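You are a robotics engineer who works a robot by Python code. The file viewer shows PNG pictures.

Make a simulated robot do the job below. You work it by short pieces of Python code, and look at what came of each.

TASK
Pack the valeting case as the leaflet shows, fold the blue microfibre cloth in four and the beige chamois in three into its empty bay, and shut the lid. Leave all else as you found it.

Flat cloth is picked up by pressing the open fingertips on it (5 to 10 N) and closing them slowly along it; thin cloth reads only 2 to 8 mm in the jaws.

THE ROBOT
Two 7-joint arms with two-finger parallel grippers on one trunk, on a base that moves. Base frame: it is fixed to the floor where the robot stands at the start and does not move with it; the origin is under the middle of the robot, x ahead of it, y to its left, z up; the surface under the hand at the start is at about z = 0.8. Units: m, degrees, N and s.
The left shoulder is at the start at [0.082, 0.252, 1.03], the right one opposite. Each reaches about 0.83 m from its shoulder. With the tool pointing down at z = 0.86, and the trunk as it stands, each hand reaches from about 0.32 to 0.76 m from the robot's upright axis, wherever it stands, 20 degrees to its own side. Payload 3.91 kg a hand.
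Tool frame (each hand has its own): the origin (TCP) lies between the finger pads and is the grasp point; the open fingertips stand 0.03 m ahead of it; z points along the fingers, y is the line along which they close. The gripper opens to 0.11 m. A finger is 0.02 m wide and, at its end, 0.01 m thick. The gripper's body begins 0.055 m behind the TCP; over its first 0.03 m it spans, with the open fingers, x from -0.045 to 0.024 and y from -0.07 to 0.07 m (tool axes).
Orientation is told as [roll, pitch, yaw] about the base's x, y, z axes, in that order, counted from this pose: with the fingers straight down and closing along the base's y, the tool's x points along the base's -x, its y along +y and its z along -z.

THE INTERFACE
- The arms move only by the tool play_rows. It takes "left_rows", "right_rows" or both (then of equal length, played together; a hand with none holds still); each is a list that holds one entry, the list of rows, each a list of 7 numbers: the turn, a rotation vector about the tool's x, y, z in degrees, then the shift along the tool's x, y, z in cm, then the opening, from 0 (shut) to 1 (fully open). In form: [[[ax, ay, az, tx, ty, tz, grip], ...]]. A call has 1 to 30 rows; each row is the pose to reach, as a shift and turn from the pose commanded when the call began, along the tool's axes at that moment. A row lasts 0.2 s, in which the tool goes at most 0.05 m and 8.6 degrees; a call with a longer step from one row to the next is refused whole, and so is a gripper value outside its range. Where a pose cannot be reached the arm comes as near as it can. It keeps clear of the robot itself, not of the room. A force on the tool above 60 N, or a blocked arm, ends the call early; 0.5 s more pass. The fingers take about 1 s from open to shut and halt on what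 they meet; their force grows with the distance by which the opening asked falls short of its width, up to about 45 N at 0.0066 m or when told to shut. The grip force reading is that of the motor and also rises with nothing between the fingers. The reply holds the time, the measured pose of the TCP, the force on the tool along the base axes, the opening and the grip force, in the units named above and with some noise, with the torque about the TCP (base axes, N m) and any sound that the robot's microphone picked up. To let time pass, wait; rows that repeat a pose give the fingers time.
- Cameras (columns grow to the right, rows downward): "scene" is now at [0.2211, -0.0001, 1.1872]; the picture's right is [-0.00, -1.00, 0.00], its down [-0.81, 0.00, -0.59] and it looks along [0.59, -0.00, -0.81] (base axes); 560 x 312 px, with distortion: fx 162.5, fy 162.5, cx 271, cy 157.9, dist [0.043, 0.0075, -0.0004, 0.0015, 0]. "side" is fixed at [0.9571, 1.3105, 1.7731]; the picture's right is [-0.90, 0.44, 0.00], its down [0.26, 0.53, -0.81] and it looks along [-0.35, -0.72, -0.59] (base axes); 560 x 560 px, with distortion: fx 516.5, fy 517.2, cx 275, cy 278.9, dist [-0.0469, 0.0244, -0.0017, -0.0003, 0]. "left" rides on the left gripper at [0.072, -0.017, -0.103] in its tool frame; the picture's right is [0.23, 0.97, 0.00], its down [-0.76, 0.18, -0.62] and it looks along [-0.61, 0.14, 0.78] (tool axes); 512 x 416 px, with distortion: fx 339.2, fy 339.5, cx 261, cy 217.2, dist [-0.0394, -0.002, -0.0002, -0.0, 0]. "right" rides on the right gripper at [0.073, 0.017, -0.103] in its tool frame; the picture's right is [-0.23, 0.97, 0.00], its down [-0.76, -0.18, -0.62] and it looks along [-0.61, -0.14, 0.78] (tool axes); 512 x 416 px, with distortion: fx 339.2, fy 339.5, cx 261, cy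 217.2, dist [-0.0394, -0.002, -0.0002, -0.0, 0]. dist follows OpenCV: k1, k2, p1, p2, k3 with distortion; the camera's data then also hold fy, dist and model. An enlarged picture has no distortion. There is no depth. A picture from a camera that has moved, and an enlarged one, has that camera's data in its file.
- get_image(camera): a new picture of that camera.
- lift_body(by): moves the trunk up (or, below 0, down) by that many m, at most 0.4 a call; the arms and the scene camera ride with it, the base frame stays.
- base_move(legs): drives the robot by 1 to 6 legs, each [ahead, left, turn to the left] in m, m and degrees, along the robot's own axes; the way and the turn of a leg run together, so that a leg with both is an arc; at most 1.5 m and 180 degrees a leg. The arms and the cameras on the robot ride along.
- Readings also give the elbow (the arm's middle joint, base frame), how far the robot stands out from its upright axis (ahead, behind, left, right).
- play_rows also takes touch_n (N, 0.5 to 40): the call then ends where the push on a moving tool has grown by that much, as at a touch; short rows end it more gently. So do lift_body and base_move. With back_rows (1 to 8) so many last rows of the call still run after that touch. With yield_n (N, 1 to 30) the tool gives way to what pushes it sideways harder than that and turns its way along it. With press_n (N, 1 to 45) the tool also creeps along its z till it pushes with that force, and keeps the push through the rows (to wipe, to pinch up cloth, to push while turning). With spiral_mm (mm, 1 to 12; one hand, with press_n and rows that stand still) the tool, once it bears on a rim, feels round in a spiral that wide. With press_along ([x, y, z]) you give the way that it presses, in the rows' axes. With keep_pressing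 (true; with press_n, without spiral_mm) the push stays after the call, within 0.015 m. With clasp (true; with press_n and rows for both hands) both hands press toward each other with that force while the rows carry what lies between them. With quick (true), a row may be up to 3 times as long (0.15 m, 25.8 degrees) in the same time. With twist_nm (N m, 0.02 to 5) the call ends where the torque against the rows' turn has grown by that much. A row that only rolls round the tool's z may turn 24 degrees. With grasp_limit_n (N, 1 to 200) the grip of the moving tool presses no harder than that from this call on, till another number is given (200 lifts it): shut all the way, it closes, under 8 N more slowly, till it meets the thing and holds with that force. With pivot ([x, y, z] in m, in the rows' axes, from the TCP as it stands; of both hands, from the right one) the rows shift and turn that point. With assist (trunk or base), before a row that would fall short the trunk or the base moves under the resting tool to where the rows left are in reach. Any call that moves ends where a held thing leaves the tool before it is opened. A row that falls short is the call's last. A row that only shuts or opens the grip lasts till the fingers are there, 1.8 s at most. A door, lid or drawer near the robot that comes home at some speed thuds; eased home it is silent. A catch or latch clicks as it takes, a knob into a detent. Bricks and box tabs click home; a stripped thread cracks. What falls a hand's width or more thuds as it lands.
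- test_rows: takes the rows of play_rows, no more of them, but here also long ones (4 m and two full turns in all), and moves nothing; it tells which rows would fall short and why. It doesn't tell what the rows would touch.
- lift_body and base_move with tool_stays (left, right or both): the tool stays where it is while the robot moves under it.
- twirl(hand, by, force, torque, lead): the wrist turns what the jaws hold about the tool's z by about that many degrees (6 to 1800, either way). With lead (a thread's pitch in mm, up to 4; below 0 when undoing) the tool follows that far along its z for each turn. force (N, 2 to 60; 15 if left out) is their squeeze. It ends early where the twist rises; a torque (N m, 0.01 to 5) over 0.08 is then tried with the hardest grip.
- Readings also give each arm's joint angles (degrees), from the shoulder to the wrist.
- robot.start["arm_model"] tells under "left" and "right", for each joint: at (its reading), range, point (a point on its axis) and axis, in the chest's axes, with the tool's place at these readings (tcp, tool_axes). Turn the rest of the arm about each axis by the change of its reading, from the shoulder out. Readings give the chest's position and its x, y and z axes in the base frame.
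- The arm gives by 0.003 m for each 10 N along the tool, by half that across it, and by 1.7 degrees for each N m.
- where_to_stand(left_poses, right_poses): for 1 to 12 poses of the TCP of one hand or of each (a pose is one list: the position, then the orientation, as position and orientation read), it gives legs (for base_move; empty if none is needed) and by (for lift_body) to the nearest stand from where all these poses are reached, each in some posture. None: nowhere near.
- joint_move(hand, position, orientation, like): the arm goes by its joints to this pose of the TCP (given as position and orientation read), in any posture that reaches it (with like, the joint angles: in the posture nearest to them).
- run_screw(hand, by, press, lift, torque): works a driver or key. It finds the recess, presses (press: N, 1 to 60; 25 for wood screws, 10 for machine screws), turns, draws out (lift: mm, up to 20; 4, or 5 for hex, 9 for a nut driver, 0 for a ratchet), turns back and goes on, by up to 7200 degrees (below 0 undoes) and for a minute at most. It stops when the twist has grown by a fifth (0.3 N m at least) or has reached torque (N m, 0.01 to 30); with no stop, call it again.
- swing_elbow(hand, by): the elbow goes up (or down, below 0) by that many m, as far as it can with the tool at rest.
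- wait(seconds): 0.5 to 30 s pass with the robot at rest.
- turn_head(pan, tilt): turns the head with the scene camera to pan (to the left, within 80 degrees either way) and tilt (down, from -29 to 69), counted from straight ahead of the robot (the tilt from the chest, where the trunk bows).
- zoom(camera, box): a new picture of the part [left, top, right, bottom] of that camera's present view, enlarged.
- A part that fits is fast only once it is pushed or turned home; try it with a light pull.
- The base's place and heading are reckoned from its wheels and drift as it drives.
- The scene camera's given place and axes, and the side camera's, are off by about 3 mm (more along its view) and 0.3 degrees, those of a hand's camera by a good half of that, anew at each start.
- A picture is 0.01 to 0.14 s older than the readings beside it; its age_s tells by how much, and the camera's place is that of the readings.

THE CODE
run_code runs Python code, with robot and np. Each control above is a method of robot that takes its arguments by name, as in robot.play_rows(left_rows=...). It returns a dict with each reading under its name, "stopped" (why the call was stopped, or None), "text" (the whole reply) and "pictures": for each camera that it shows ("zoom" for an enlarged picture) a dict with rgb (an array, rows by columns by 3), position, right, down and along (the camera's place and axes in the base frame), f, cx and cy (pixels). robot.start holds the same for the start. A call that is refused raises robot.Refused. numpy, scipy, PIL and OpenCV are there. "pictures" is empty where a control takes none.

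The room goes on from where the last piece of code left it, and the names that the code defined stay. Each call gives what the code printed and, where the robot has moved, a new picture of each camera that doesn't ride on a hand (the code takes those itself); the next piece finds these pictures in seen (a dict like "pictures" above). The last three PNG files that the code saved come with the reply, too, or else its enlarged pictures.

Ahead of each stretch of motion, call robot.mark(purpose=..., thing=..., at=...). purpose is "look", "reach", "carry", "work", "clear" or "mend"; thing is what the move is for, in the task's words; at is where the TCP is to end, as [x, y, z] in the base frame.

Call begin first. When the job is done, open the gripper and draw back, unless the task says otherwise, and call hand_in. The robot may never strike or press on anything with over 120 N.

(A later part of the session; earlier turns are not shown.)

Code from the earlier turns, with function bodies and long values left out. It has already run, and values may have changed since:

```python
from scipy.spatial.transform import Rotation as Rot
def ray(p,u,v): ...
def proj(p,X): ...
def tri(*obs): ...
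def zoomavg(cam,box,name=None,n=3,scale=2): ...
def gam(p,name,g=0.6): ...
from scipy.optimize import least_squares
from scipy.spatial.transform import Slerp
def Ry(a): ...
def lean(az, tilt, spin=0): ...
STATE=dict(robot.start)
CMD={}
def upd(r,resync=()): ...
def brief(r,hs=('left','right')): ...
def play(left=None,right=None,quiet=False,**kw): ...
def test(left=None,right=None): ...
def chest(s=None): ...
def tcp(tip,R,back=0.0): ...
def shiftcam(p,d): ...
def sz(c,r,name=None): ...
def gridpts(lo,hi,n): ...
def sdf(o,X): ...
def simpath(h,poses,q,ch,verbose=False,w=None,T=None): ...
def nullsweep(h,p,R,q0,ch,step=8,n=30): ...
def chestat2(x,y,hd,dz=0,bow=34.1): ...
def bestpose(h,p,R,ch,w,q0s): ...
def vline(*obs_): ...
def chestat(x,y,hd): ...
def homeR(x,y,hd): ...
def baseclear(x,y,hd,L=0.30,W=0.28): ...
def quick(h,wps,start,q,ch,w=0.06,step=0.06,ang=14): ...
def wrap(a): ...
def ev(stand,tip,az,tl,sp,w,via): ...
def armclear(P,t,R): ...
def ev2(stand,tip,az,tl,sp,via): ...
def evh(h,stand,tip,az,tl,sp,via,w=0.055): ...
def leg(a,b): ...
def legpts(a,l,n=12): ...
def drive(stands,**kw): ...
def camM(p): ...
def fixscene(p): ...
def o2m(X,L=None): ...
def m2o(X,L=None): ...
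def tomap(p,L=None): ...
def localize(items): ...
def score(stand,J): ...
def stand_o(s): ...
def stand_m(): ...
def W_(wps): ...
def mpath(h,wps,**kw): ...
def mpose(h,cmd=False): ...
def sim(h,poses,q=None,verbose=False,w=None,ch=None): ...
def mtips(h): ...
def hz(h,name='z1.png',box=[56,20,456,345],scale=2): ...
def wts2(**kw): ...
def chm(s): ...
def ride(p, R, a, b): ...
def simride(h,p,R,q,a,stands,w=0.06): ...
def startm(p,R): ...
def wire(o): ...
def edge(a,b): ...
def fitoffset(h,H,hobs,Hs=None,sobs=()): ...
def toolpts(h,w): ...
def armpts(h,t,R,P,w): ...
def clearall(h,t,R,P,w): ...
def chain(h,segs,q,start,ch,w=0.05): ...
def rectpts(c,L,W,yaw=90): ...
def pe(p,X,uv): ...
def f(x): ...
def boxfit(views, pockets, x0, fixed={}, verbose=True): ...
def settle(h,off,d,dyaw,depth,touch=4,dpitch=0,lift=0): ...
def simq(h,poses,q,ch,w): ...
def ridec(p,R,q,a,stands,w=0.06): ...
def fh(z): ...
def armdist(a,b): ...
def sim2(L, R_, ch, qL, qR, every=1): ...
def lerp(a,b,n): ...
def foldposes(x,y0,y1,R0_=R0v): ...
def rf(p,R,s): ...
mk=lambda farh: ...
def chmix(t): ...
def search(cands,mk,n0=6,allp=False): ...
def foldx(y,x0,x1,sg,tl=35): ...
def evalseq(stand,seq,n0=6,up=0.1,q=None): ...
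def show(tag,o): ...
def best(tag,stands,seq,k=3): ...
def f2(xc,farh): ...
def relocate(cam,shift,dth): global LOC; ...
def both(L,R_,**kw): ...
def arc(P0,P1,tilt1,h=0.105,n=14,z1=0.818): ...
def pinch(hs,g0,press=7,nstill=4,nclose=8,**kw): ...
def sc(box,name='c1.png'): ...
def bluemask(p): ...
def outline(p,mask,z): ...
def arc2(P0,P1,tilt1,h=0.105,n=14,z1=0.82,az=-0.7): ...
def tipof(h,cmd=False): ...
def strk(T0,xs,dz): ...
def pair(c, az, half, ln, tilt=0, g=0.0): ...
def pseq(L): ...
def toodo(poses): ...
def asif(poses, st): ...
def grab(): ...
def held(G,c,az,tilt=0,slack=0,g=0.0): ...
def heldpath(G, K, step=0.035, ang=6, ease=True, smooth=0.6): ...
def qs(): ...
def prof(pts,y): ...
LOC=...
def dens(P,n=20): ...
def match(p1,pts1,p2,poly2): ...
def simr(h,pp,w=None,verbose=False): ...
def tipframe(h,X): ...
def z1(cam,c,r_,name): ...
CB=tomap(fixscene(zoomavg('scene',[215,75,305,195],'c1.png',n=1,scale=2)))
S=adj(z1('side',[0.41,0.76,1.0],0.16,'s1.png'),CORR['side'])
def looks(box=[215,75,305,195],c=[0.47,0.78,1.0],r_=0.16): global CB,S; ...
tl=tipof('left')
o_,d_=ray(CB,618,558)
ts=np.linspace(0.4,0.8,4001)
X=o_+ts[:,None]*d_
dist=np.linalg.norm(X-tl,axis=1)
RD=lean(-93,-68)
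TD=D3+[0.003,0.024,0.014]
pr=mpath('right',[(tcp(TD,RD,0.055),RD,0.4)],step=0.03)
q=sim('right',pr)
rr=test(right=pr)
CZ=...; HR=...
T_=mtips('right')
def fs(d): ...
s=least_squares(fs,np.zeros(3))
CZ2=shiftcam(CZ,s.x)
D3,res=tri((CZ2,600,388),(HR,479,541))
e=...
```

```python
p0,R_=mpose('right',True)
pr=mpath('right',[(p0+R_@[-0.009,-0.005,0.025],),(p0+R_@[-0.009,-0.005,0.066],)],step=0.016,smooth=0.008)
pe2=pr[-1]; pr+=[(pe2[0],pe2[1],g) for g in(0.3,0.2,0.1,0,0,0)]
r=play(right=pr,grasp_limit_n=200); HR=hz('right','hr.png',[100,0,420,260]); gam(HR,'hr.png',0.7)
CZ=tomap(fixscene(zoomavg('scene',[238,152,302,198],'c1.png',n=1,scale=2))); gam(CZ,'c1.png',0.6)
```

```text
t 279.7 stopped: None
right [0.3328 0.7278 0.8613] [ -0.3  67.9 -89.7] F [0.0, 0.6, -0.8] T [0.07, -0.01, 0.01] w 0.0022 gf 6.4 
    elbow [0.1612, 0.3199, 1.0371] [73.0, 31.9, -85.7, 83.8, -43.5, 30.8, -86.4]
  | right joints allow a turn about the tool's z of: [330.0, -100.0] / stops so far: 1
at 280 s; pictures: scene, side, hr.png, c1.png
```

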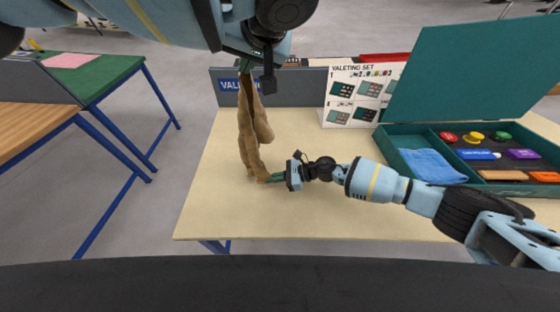

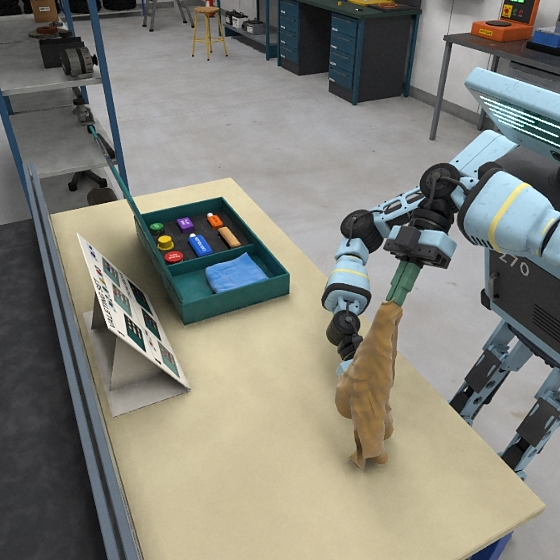

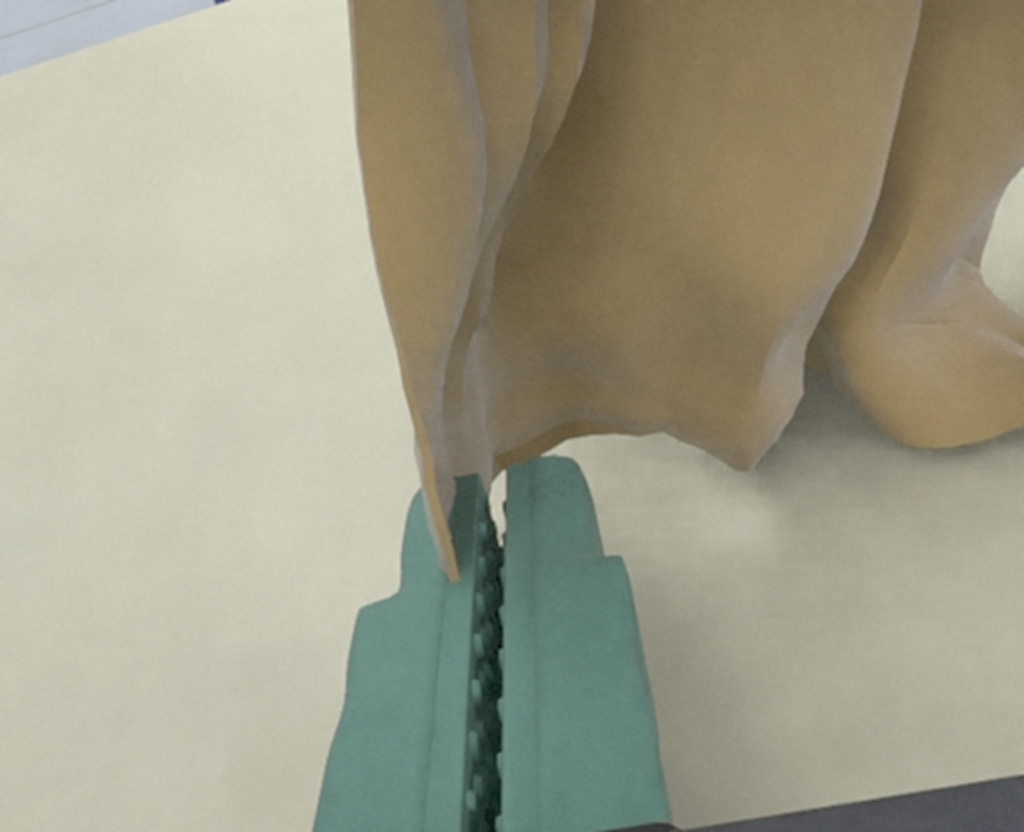

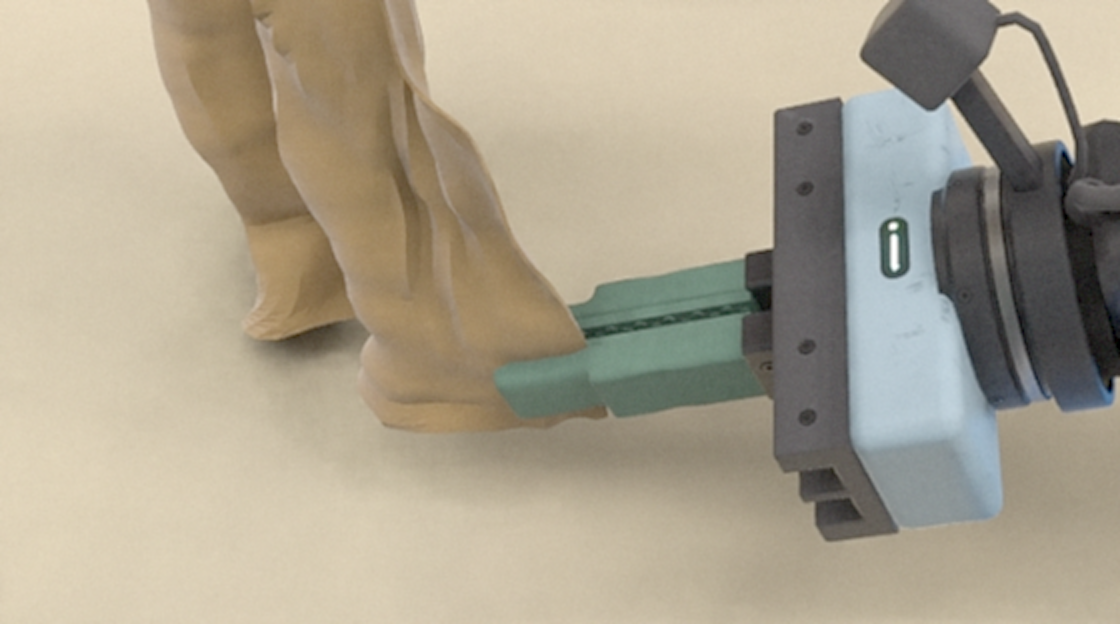

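```python
r=robot.wait(seconds=0.5); upd(r); brief(r)
HR=hz('right','hr.png',[190,130,310,230]); gam(HR,'hr.png',0.7)
```

```text
t 280.2 stopped: None
left [0.388  0.7956 1.2444] [ 27.1 -41.9  -5.4] F [0.3, -1.6, 0.5] T [0.12, 0.13, 0.11] w 0.0018 gf 34.2 
    elbow [0.171, 1.0128, 1.365] [137.1, 11.5, -96.2, 93.3, 71.4, -102.9, 76.9]
right [0.3328 0.7278 0.8613] [ -0.3  67.9 -89.7] F [0.0, 0.6, -0.8] T [0.07, -0.01, 0.0] w 0.0022 gf 6.3 
    elbow [0.1612, 0.3199, 1.0371] [73.0, 31.9, -85.7, 83.8, -43.5, 30.8, -86.4]
  | stops so far: 1
at 280 s; pictures: scene, side, hr.png
```

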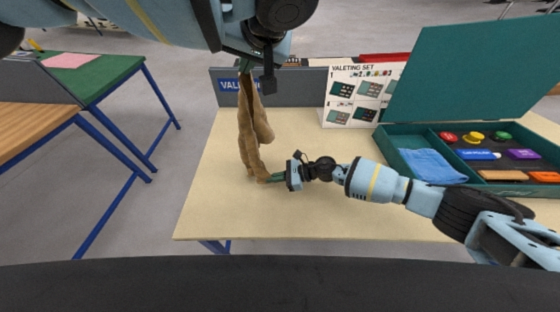

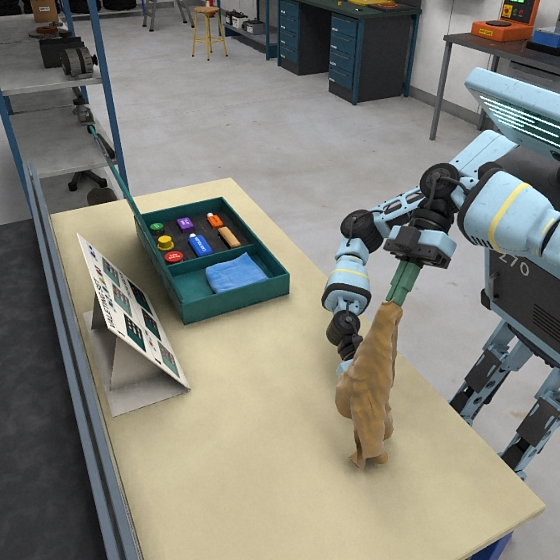

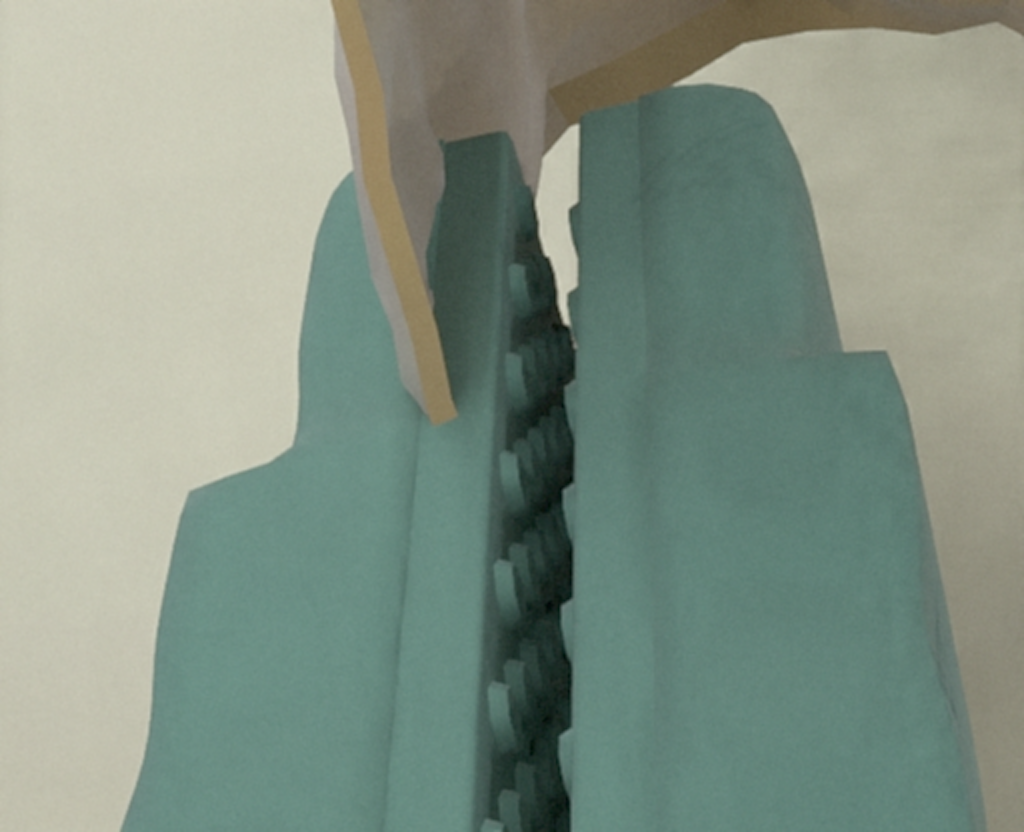

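```python
CZ2=shiftcam(CZ,s.x); pm,Rm=mpose('right')
def onplane(p,u,v,X0,n): o_,d_=ray(p,u,v); return o_+d_*((X0-o_)@n)/(d_@n)
for yy in(-0.001,-0.005,-0.009): print(np.round(tipframe('right',onplane(CZ2,607,415,pm+Rm@[0,yy,0],Rm[:,1])),4),np.round(tipframe('right',onplane(CZ2,585,345,pm+Rm@[0,yy,0],Rm[:,1])),4))
robot.mark(purpose='mend',thing='beige chamois',at=list(map(float,CMD['right'][0])))
p0,R_=mpose('right',True)
pr=toodo([(p0+R_@np.array(d),R_,g) for d,g in(([0,0,0],0.3),([-0.006,-0.002,-0.002],0.3),([-0.013,-0.004,-0.004],0.3))])
r=play(right=pr)
HR=hz('right','hr.png',[150,100,350,262]); gam(HR,'hr.png',0.7)
CZ=tomap(fixscene(zoomavg('scene',[238,152,302,198],'c1.png',n=1,scale=2))); gam(CZ,'c1.png',0.6)
```

```text
[-0.0316 -0.001  -0.0154] [ 0.0045 -0.001  -0.0231]
[-0.0255 -0.005  -0.018 ] [ 0.01   -0.005  -0.0255]
[-0.0195 -0.009  -0.0205] [ 0.0156 -0.009  -0.028 ]
t 281.7 stopped: None
right [0.3289 0.7192 0.8504] [ -0.4  67.9 -89.8] F [0.0, 0.8, -0.6] T [0.03, 0.0, 0.0] w 0.0331 gf 0.2 
    elbow [0.1541, 0.3149, 1.0312] [71.2, 32.7, -84.8, 83.4, -43.2, 31.6, -88.4]
  | right joints allow a turn about the tool's z of: [330.0, -100.0] / stops so far: 1
at 282 s; pictures: scene, side, hr.png, c1.png
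```

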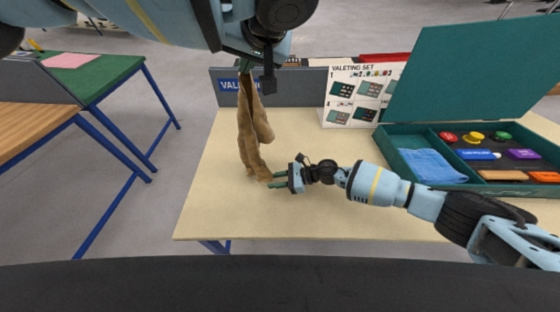

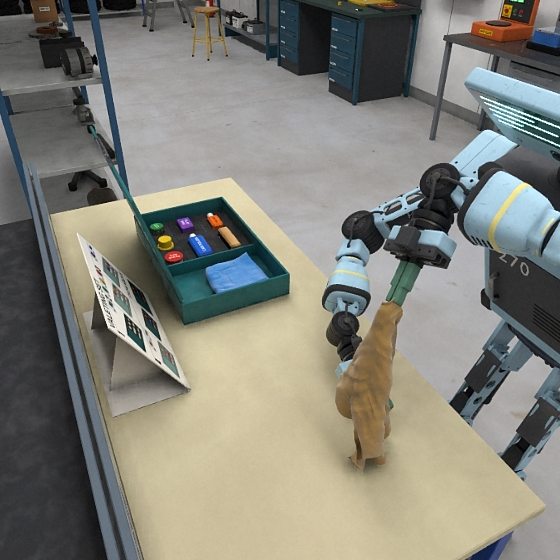

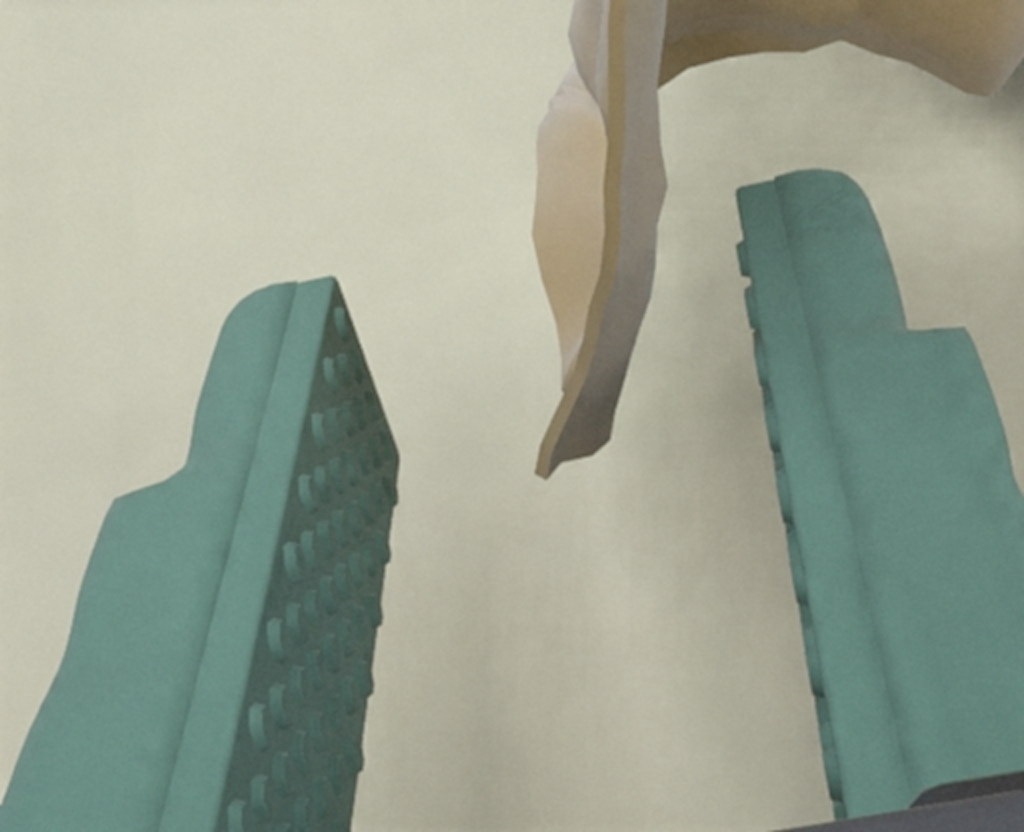

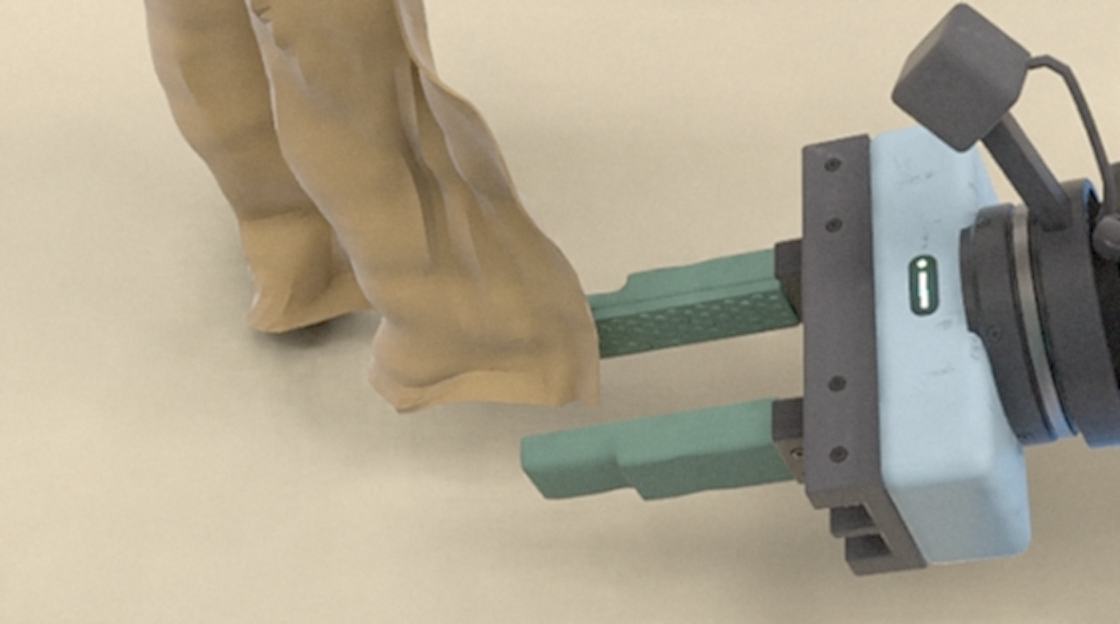

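```python
CZ2=shiftcam(CZ,s.x); D3,res=tri((CZ2,598,403),(HR,541,475)); f=tipframe('right',D3); print(f,res)
p0,R_=mpose('right',True); d=np.array([np.clip(f[0]+0.002,-0.012,0.006),np.clip(f[1],-0.004,0.004),np.clip(f[2]+0.02,-0.004,0.01)]); print(d)
pr=toodo([(p0+R_@d,R_,0.3),(p0+R_@d,R_,0.0)])
r=play(right=pr)
HR=hz('right','hr.png',[150,100,350,262]); gam(HR,'hr.png',0.7)
CZ=tomap(fixscene(zoomavg('scene',[238,152,302,198],'c1.png',n=1,scale=2))); gam(CZ,'c1.png',0.6)
```

```text
[-0.0028 -0.0023 -0.0149] [0.0004, 0.0004]
[-0.0008 -0.0023  0.0051]
t 282.7 stopped: None
right [0.3268 0.7242 0.8482] [ -0.4  67.9 -89.7] F [-0.1, 0.4, -0.3] T [0.01, -0.02, 0.01] w 0.0019 gf 45.0 
    elbow [0.1539, 0.3181, 1.0292] [71.0, 32.1, -85.0, 83.4, -43.5, 31.0, -88.3]
  | right joints allow a turn about the tool's z of: [330.0, -100.0] / stops so far: 1
at 284 s; pictures: scene, side, hr.png, c1.png
```

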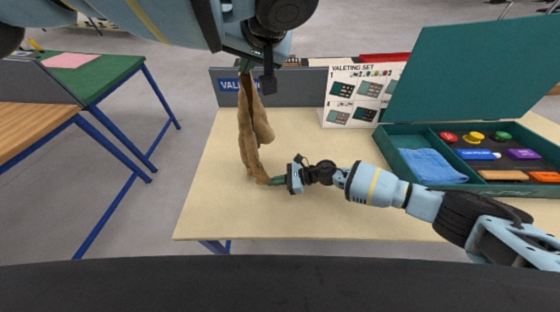

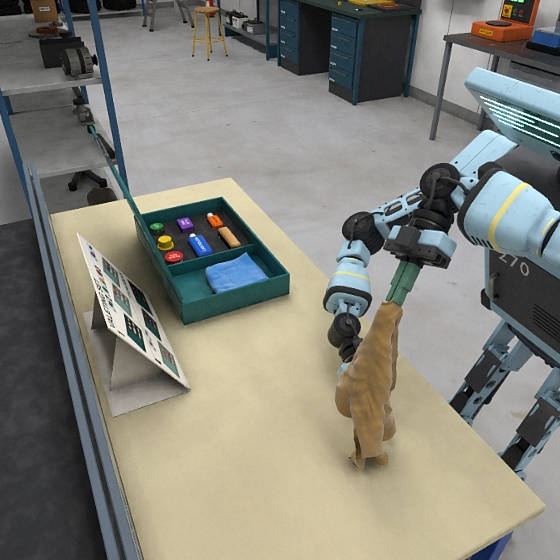

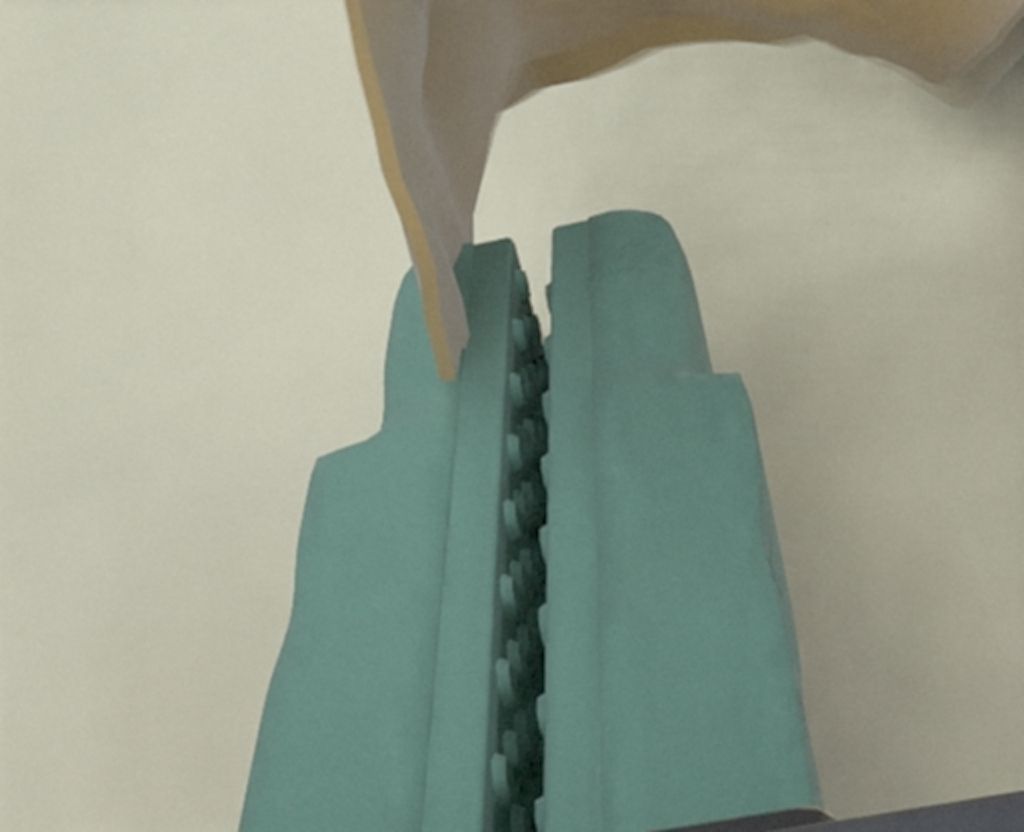

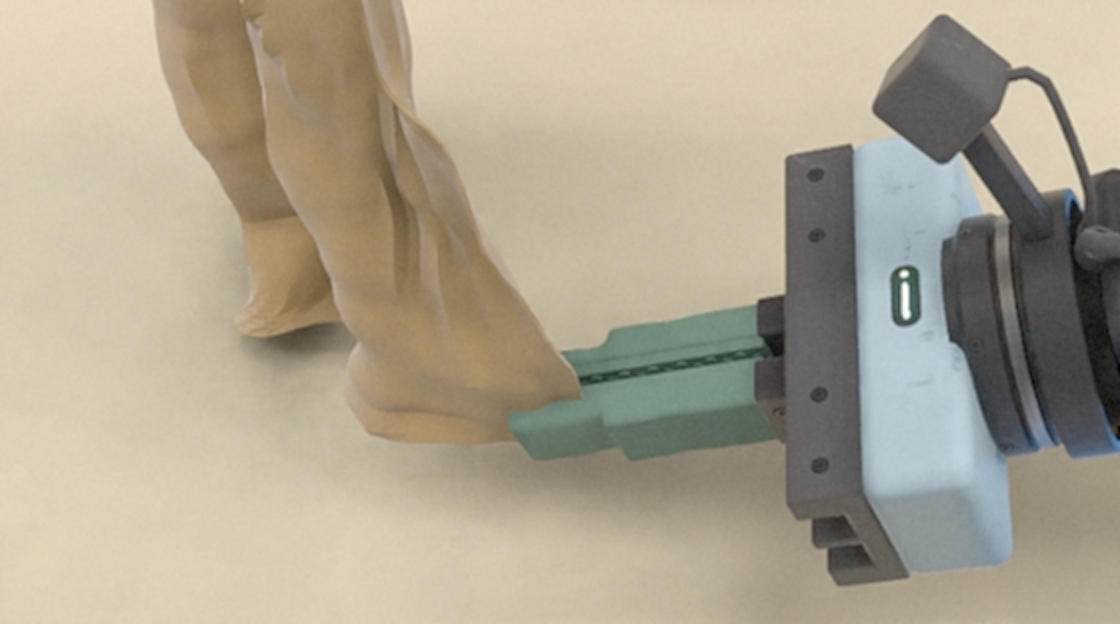

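```python
def slerpR(a,b,t): return Slerp([0,1],Rot.from_matrix([a,b]))(t).as_matrix()
def sm(t): return 0.5*(1-np.cos(np.pi*t))*0.6+0.4*t
tl,tr=tipof('left',True),tipof('right',True); Rl,Rr=mpose('left',True)[1],mpose('right',True)[1]
v0=tr-tl; L0=np.linalg.norm(v0); print(L0)
TLh=np.array([0.585,0.78,1.10]); RLh=lean(-25,30,50); RRh=Ry(-20)@lean(-90,-22)
pl=[];pr=[]; n=20
for t in np.linspace(0,1,n+1)[1:]:
    u=sm(t); d=(1-u)*v0/L0+u*np.array([0,-1,0]); d/=np.linalg.norm(d); L=L0+(0.378-L0)*u-0.025*np.sin(np.pi*u)
    a=tl+(TLh-tl)*u; Ra=slerpR(Rl,RLh,u); Rb_=slerpR(Rr,RRh,u); pl.append((tcp(a,Ra),Ra,0)); pr.append((tcp(a+L*d,Rb_),Rb_,0))
pl,pr=toodo(pl),toodo(pr)
print(max(np.linalg.norm(b[0]-a[0]) for a,b in zip(pr,pr[1:])))
o=sim2(pl,pr,chest(),*qs()); show('',o); sim('right',pr); rr=test(left=pl,right=pr)
if 'every row' in rr['text']:
    robot.mark(purpose='work',thing='beige chamois',at=list(map(float,pr[-1][0])))
    r=play(left=pl,right=pr); looks([200,75,380,215],[0.55,0.6,0.98],0.2)
```

```text
0.3998621251394372
0.03930764965653389
 0.0003 (13, 'left', 6, 0) (0.246, 'finger', 'cam', 4) [114, 20, -85, 74, 78, -72, 81] [119, 44, -95, 62, -68, 72, -79]
sim 20 rows: clear ((0.03, 'darkbox', 'table'), 0) joint margin (43, 6, 19) err 0.0002 max dq 4 end q [119.  44. -95.  62. -68.  72. -79.]
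20 rows: every row is in reach
t 288.0 stopped: None
left [0.498  0.8088 1.1256] [-24.  -18.9  32.3] F [0.3, 0.3, -0.5] T [-0.03, 0.03, -0.06] w 0.0018 gf 34.1 
    elbow [0.197, 1.0629, 1.2431] [113.9, 19.9, -84.6, 74.0, 78.0, -72.3, 80.9]
right [0.5267 0.4148 1.1265] [ 21.4  20.7 -78.4] F [0.0, 0.6, -0.7] T [-0.04, 0.02, -0.03] w 0.0019 gf 44.9 
    elbow [0.1749, 0.261, 1.253] [118.4, 44.0, -93.2, 61.1, -69.0, 72.4, -78.9]
  | left joints allow a turn about the tool's z of: [250.0, -90.0] / right joints allow a turn about the tool's z of: [260.0, -90.0] / stops so far: 1
at 289 s; pictures: scene, side, c1.png, s1.png
```

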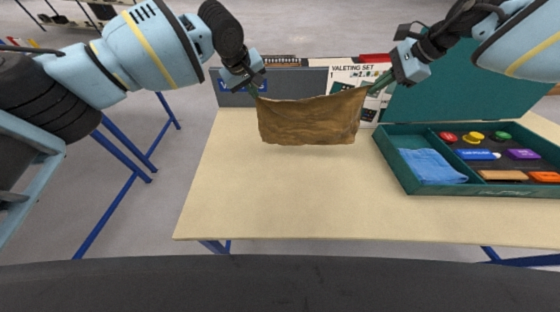

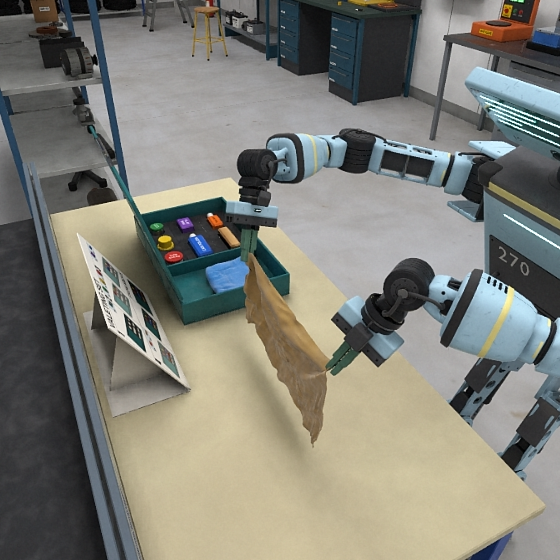

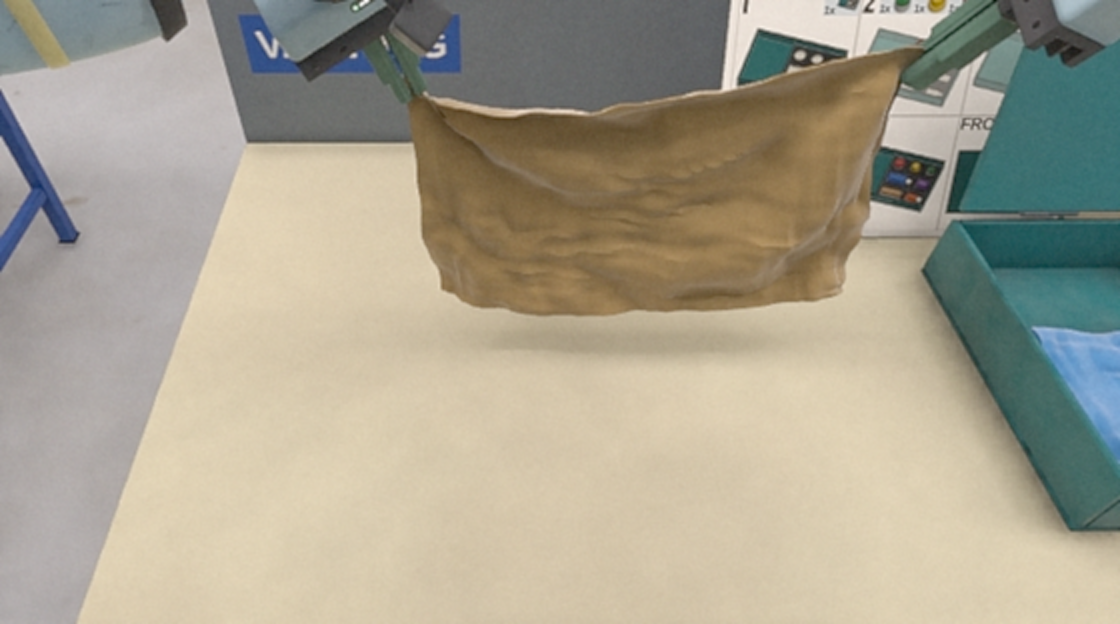

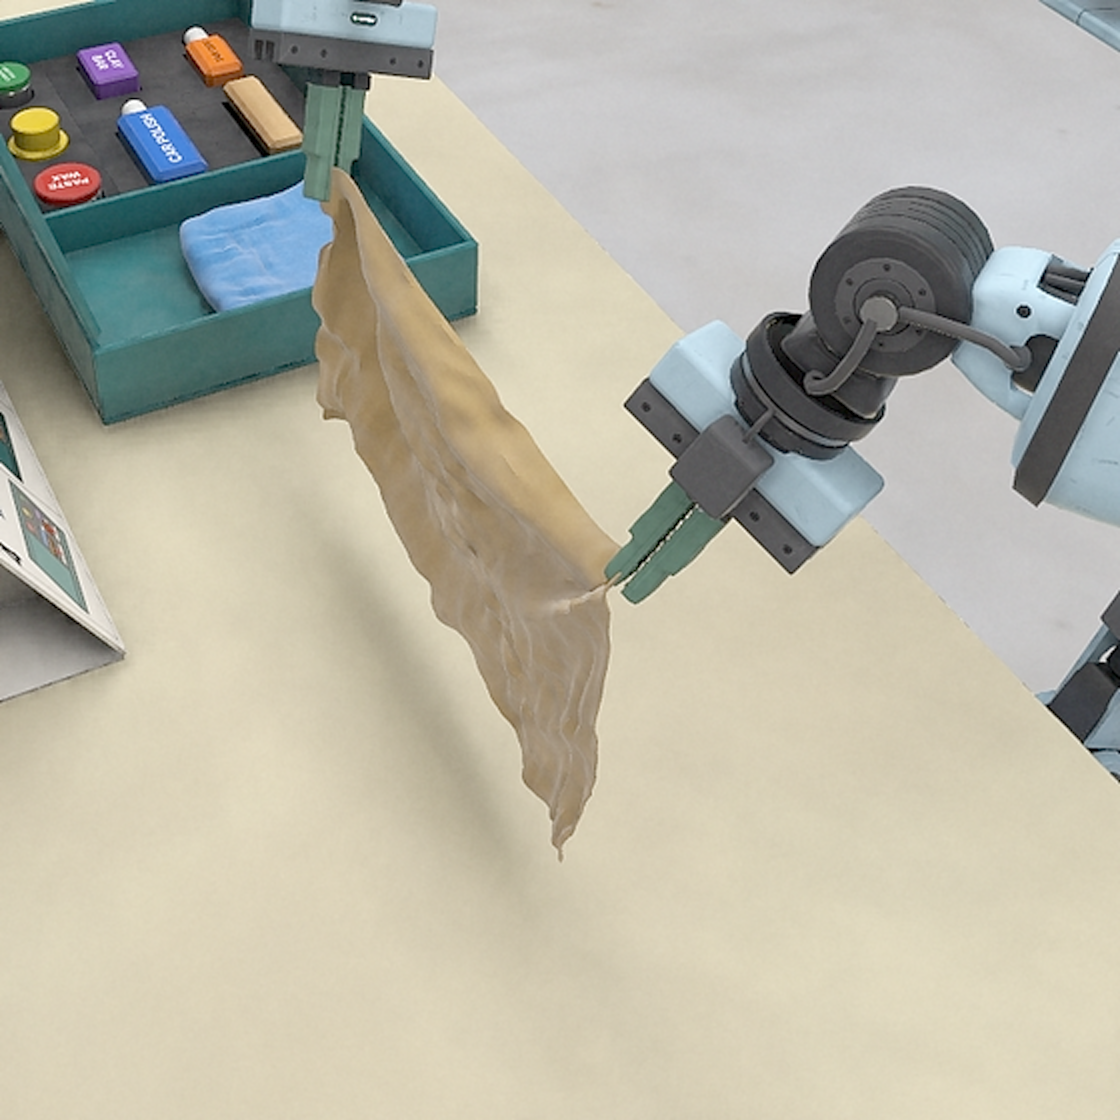

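```python
import inspect
print(stand_m(), LOC)
for h in ('left','right'): print(h,tipof(h),tipof(h,True),STATE[h+'_joint angles'],STATE[h+'_gripper_width'])
a=robot.get_image(camera='side')['pictures']['side']; b=robot.get_image(camera='scene')['pictures']['scene']
from PIL import Image
Image.fromarray(a['rgb']).resize((1120,1120)).save('side.png'); Image.fromarray(b['rgb']).resize((1120,624)).save('scene.png')
S=sz([0.55,0.6,0.95],0.3,'s1.png')
```

```text
(np.float64(-0.07911577771626213), np.float64(0.7223659102254807), np.float64(-0.5037865086116144)) [ 0.0246  0.01   -3.5038]
left [0.5848 0.7804 1.0997] [0.585 0.78  1.1  ] [113.9, 19.9, -84.6, 74.0, 78.0, -72.3, 80.9] 0.0018
right [0.5852 0.4031 1.1004] [0.585 0.402 1.1  ] [118.4, 44.0, -93.2, 61.1, -69.0, 72.4, -78.9] 0.0019
at 291 s; pictures: side.png, scene.png, s1.png
```

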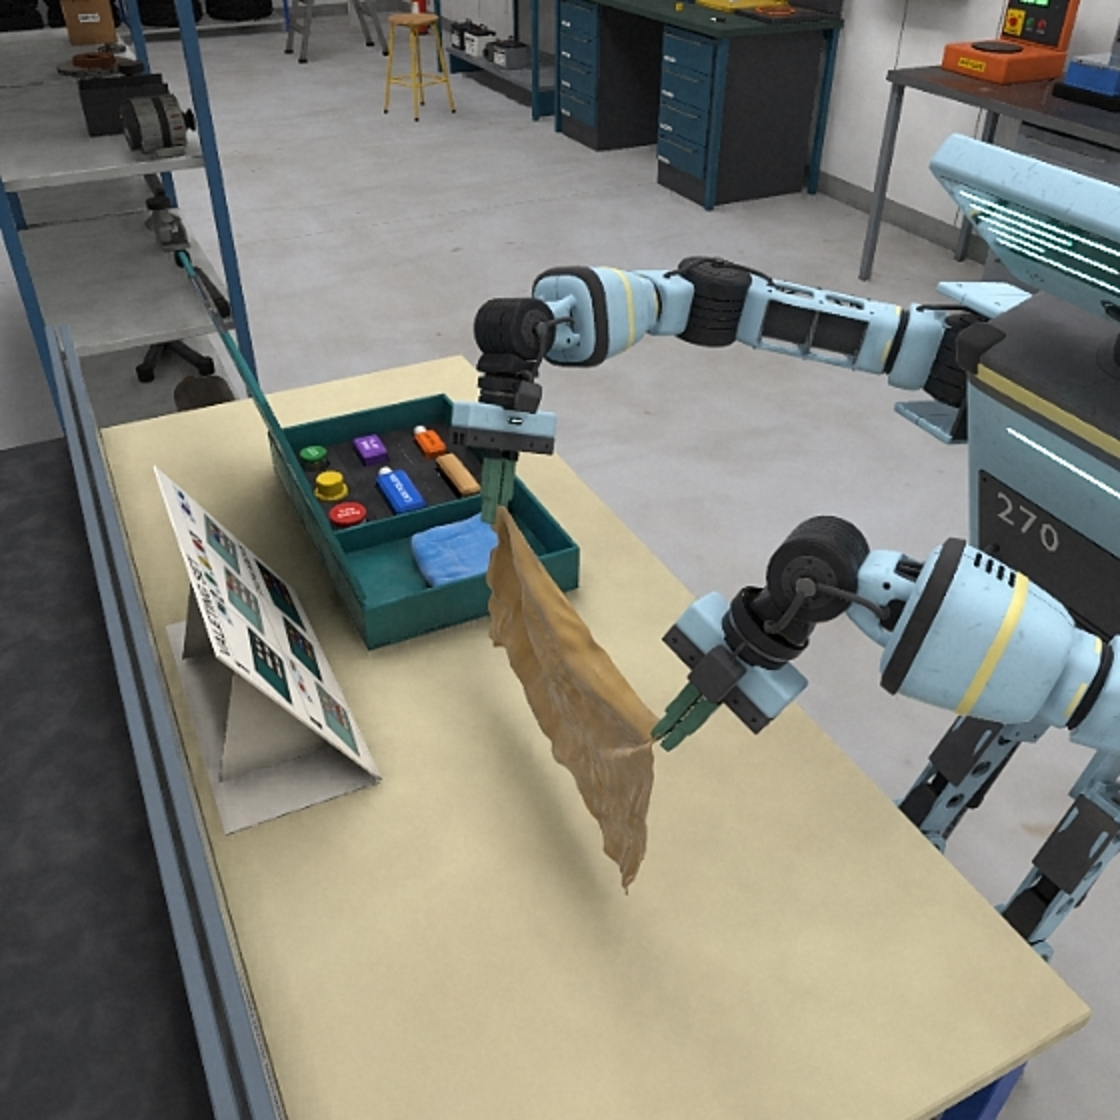

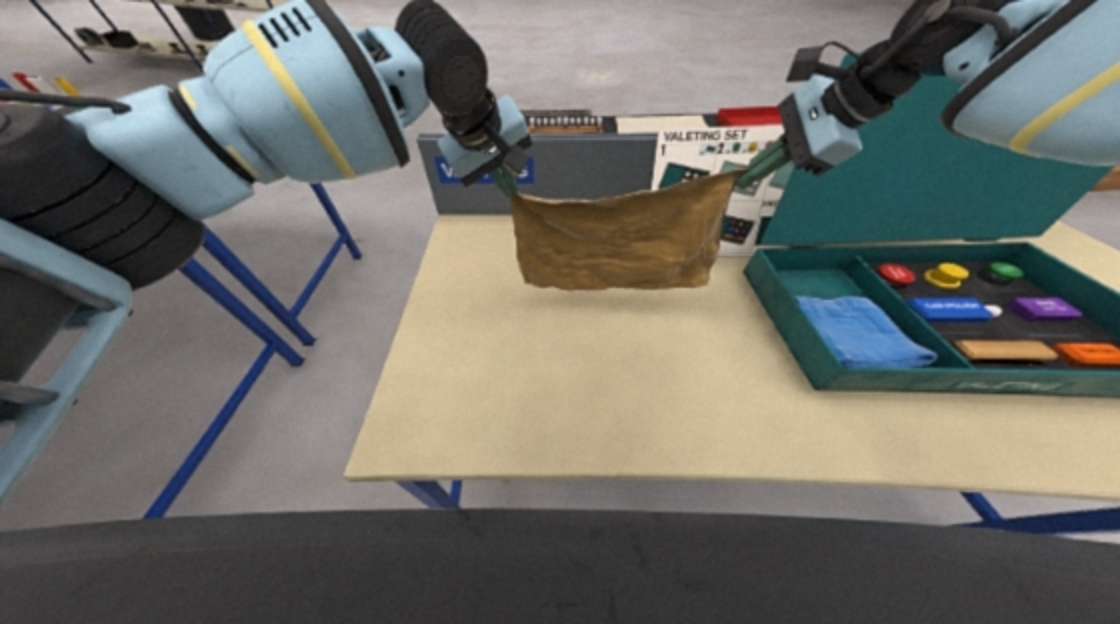

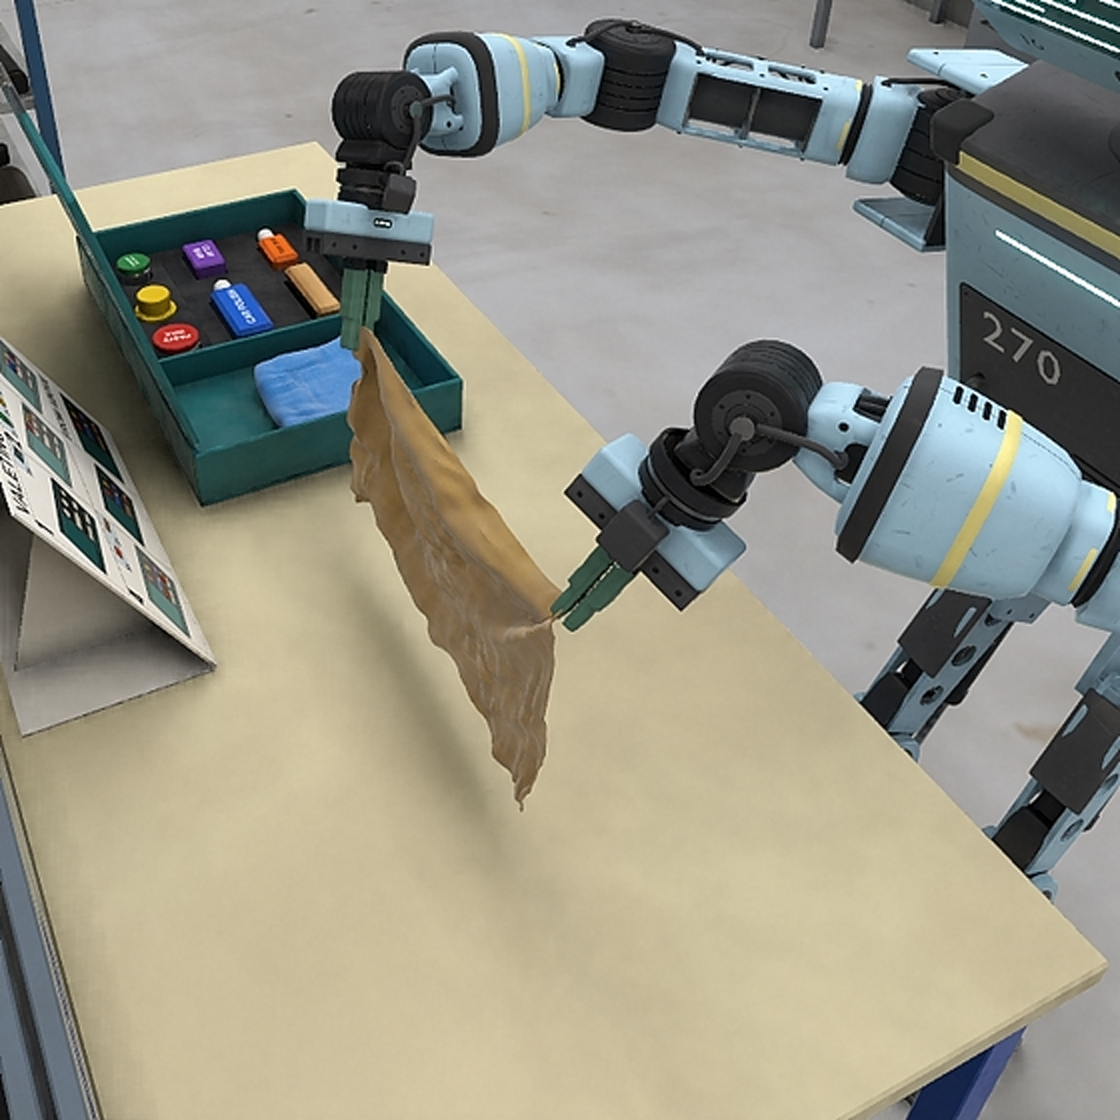

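```python
RL0=mpose('left',True)[1]; RR0=mpose('right',True)[1]
RL1=lean(0,22,10); RR1=lean(-90,-20)
def laypath():
    K=[(0.585,1.10),(0.583,1.072),(0.572,1.046)]+[(0.572+(0.305-0.572)*t,1.046+(0.825-1.046)*t) for t in np.linspace(0,1,13)[1:]]
    L=[];R_=[]
    for i,(x,z) in enumerate(K[1:],1):
        t=i/(len(K)-1); s=min(1,i/3)*0.006
        RL=slerpR(RL0,RL1,t); RR=slerpR(RR0,RR1,t)
        L.append((tcp([x,0.78+s,z],RL),RL,0.0)); R_.append((tcp([x,0.402-s,z],RR),RR,0.0))
    return toodo(L),toodo(R_)
L,R_=laypath()
sim('left',L); sim('right',R_); test(left=L,right=R_)
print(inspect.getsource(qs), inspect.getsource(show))
```

```text
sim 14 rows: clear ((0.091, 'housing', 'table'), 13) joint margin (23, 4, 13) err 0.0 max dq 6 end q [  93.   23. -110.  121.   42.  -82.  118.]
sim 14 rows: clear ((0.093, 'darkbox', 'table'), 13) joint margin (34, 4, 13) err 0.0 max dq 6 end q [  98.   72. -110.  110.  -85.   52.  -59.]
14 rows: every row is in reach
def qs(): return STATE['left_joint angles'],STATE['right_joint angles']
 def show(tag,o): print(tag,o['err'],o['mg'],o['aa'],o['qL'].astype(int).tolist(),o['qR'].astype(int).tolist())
at 291 s; pictures: scene, side
```

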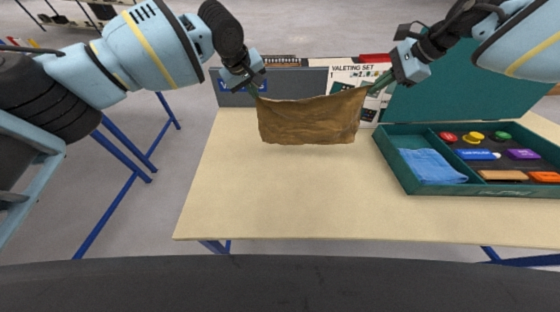

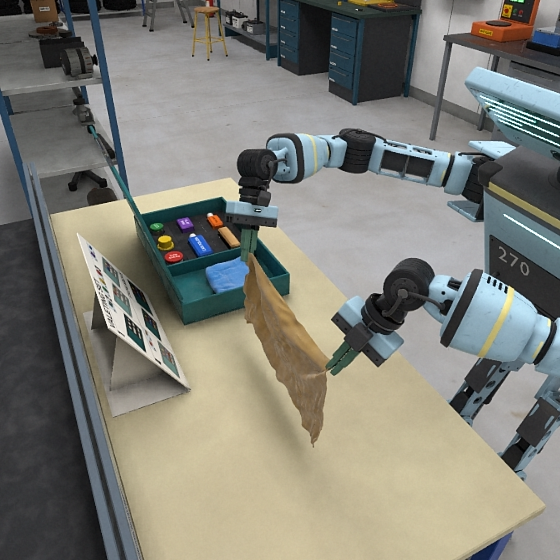

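```python
def laypath():
    K=[(0.585,1.10),(0.583,1.072),(0.572,1.046)]+[(0.572+(0.305-0.572)*t,1.046+(0.825-1.046)*t) for t in np.linspace(0,1,13)[1:]]
    L=[];R_=[]
    for i,(x,z) in enumerate(K[1:],1):
        t=i/(len(K)-1); s=min(1,i/3)*0.002
        RL=slerpR(RL0,RL1,t); RR=slerpR(RR0,RR1,t)
        L.append((tcp([x,0.78+s,z],RL),RL,0.0)); R_.append((tcp([x,0.402-s,z],RR),RR,0.0))
    return toodo(L),toodo(R_)
L,R_=laypath()
robot.mark(purpose='work',thing='beige chamois',at=[float(v) for v in L[-1][0]])
r=play(left=L,right=R_)
looks(box=[190,100,400,260],c=[0.43,0.6,0.83],r_=0.28)
```

```text
t 294.0 stopped: None
left [0.221  0.7869 0.8522] [ -4.1 -21.6  14.1] F [0.5, -1.0, 0.4] T [-0.09, 0.04, 0.01] w 0.0018 gf 34.1 
    elbow [0.1789, 1.078, 1.1161] [93.1, 22.5, -110.1, 120.7, 42.5, -82.1, 118.3]
right [0.2565 0.3968 0.8532] [  0.2  20.  -86.5] F [0.0, 1.0, -0.4] T [0.03, -0.05, -0.01] w 0.0019 gf 45.2 
    elbow [0.0509, 0.1571, 1.1769] [99.2, 71.8, -111.7, 110.8, -85.7, 50.6, -57.7]
  | left joints allow a turn about the tool's z of: [320.0, -130.0] / right joints allow a turn about the tool's z of: [230.0, -110.0] / stops so far: 1
at 294 s; pictures: scene, side, c1.png, s1.png
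```

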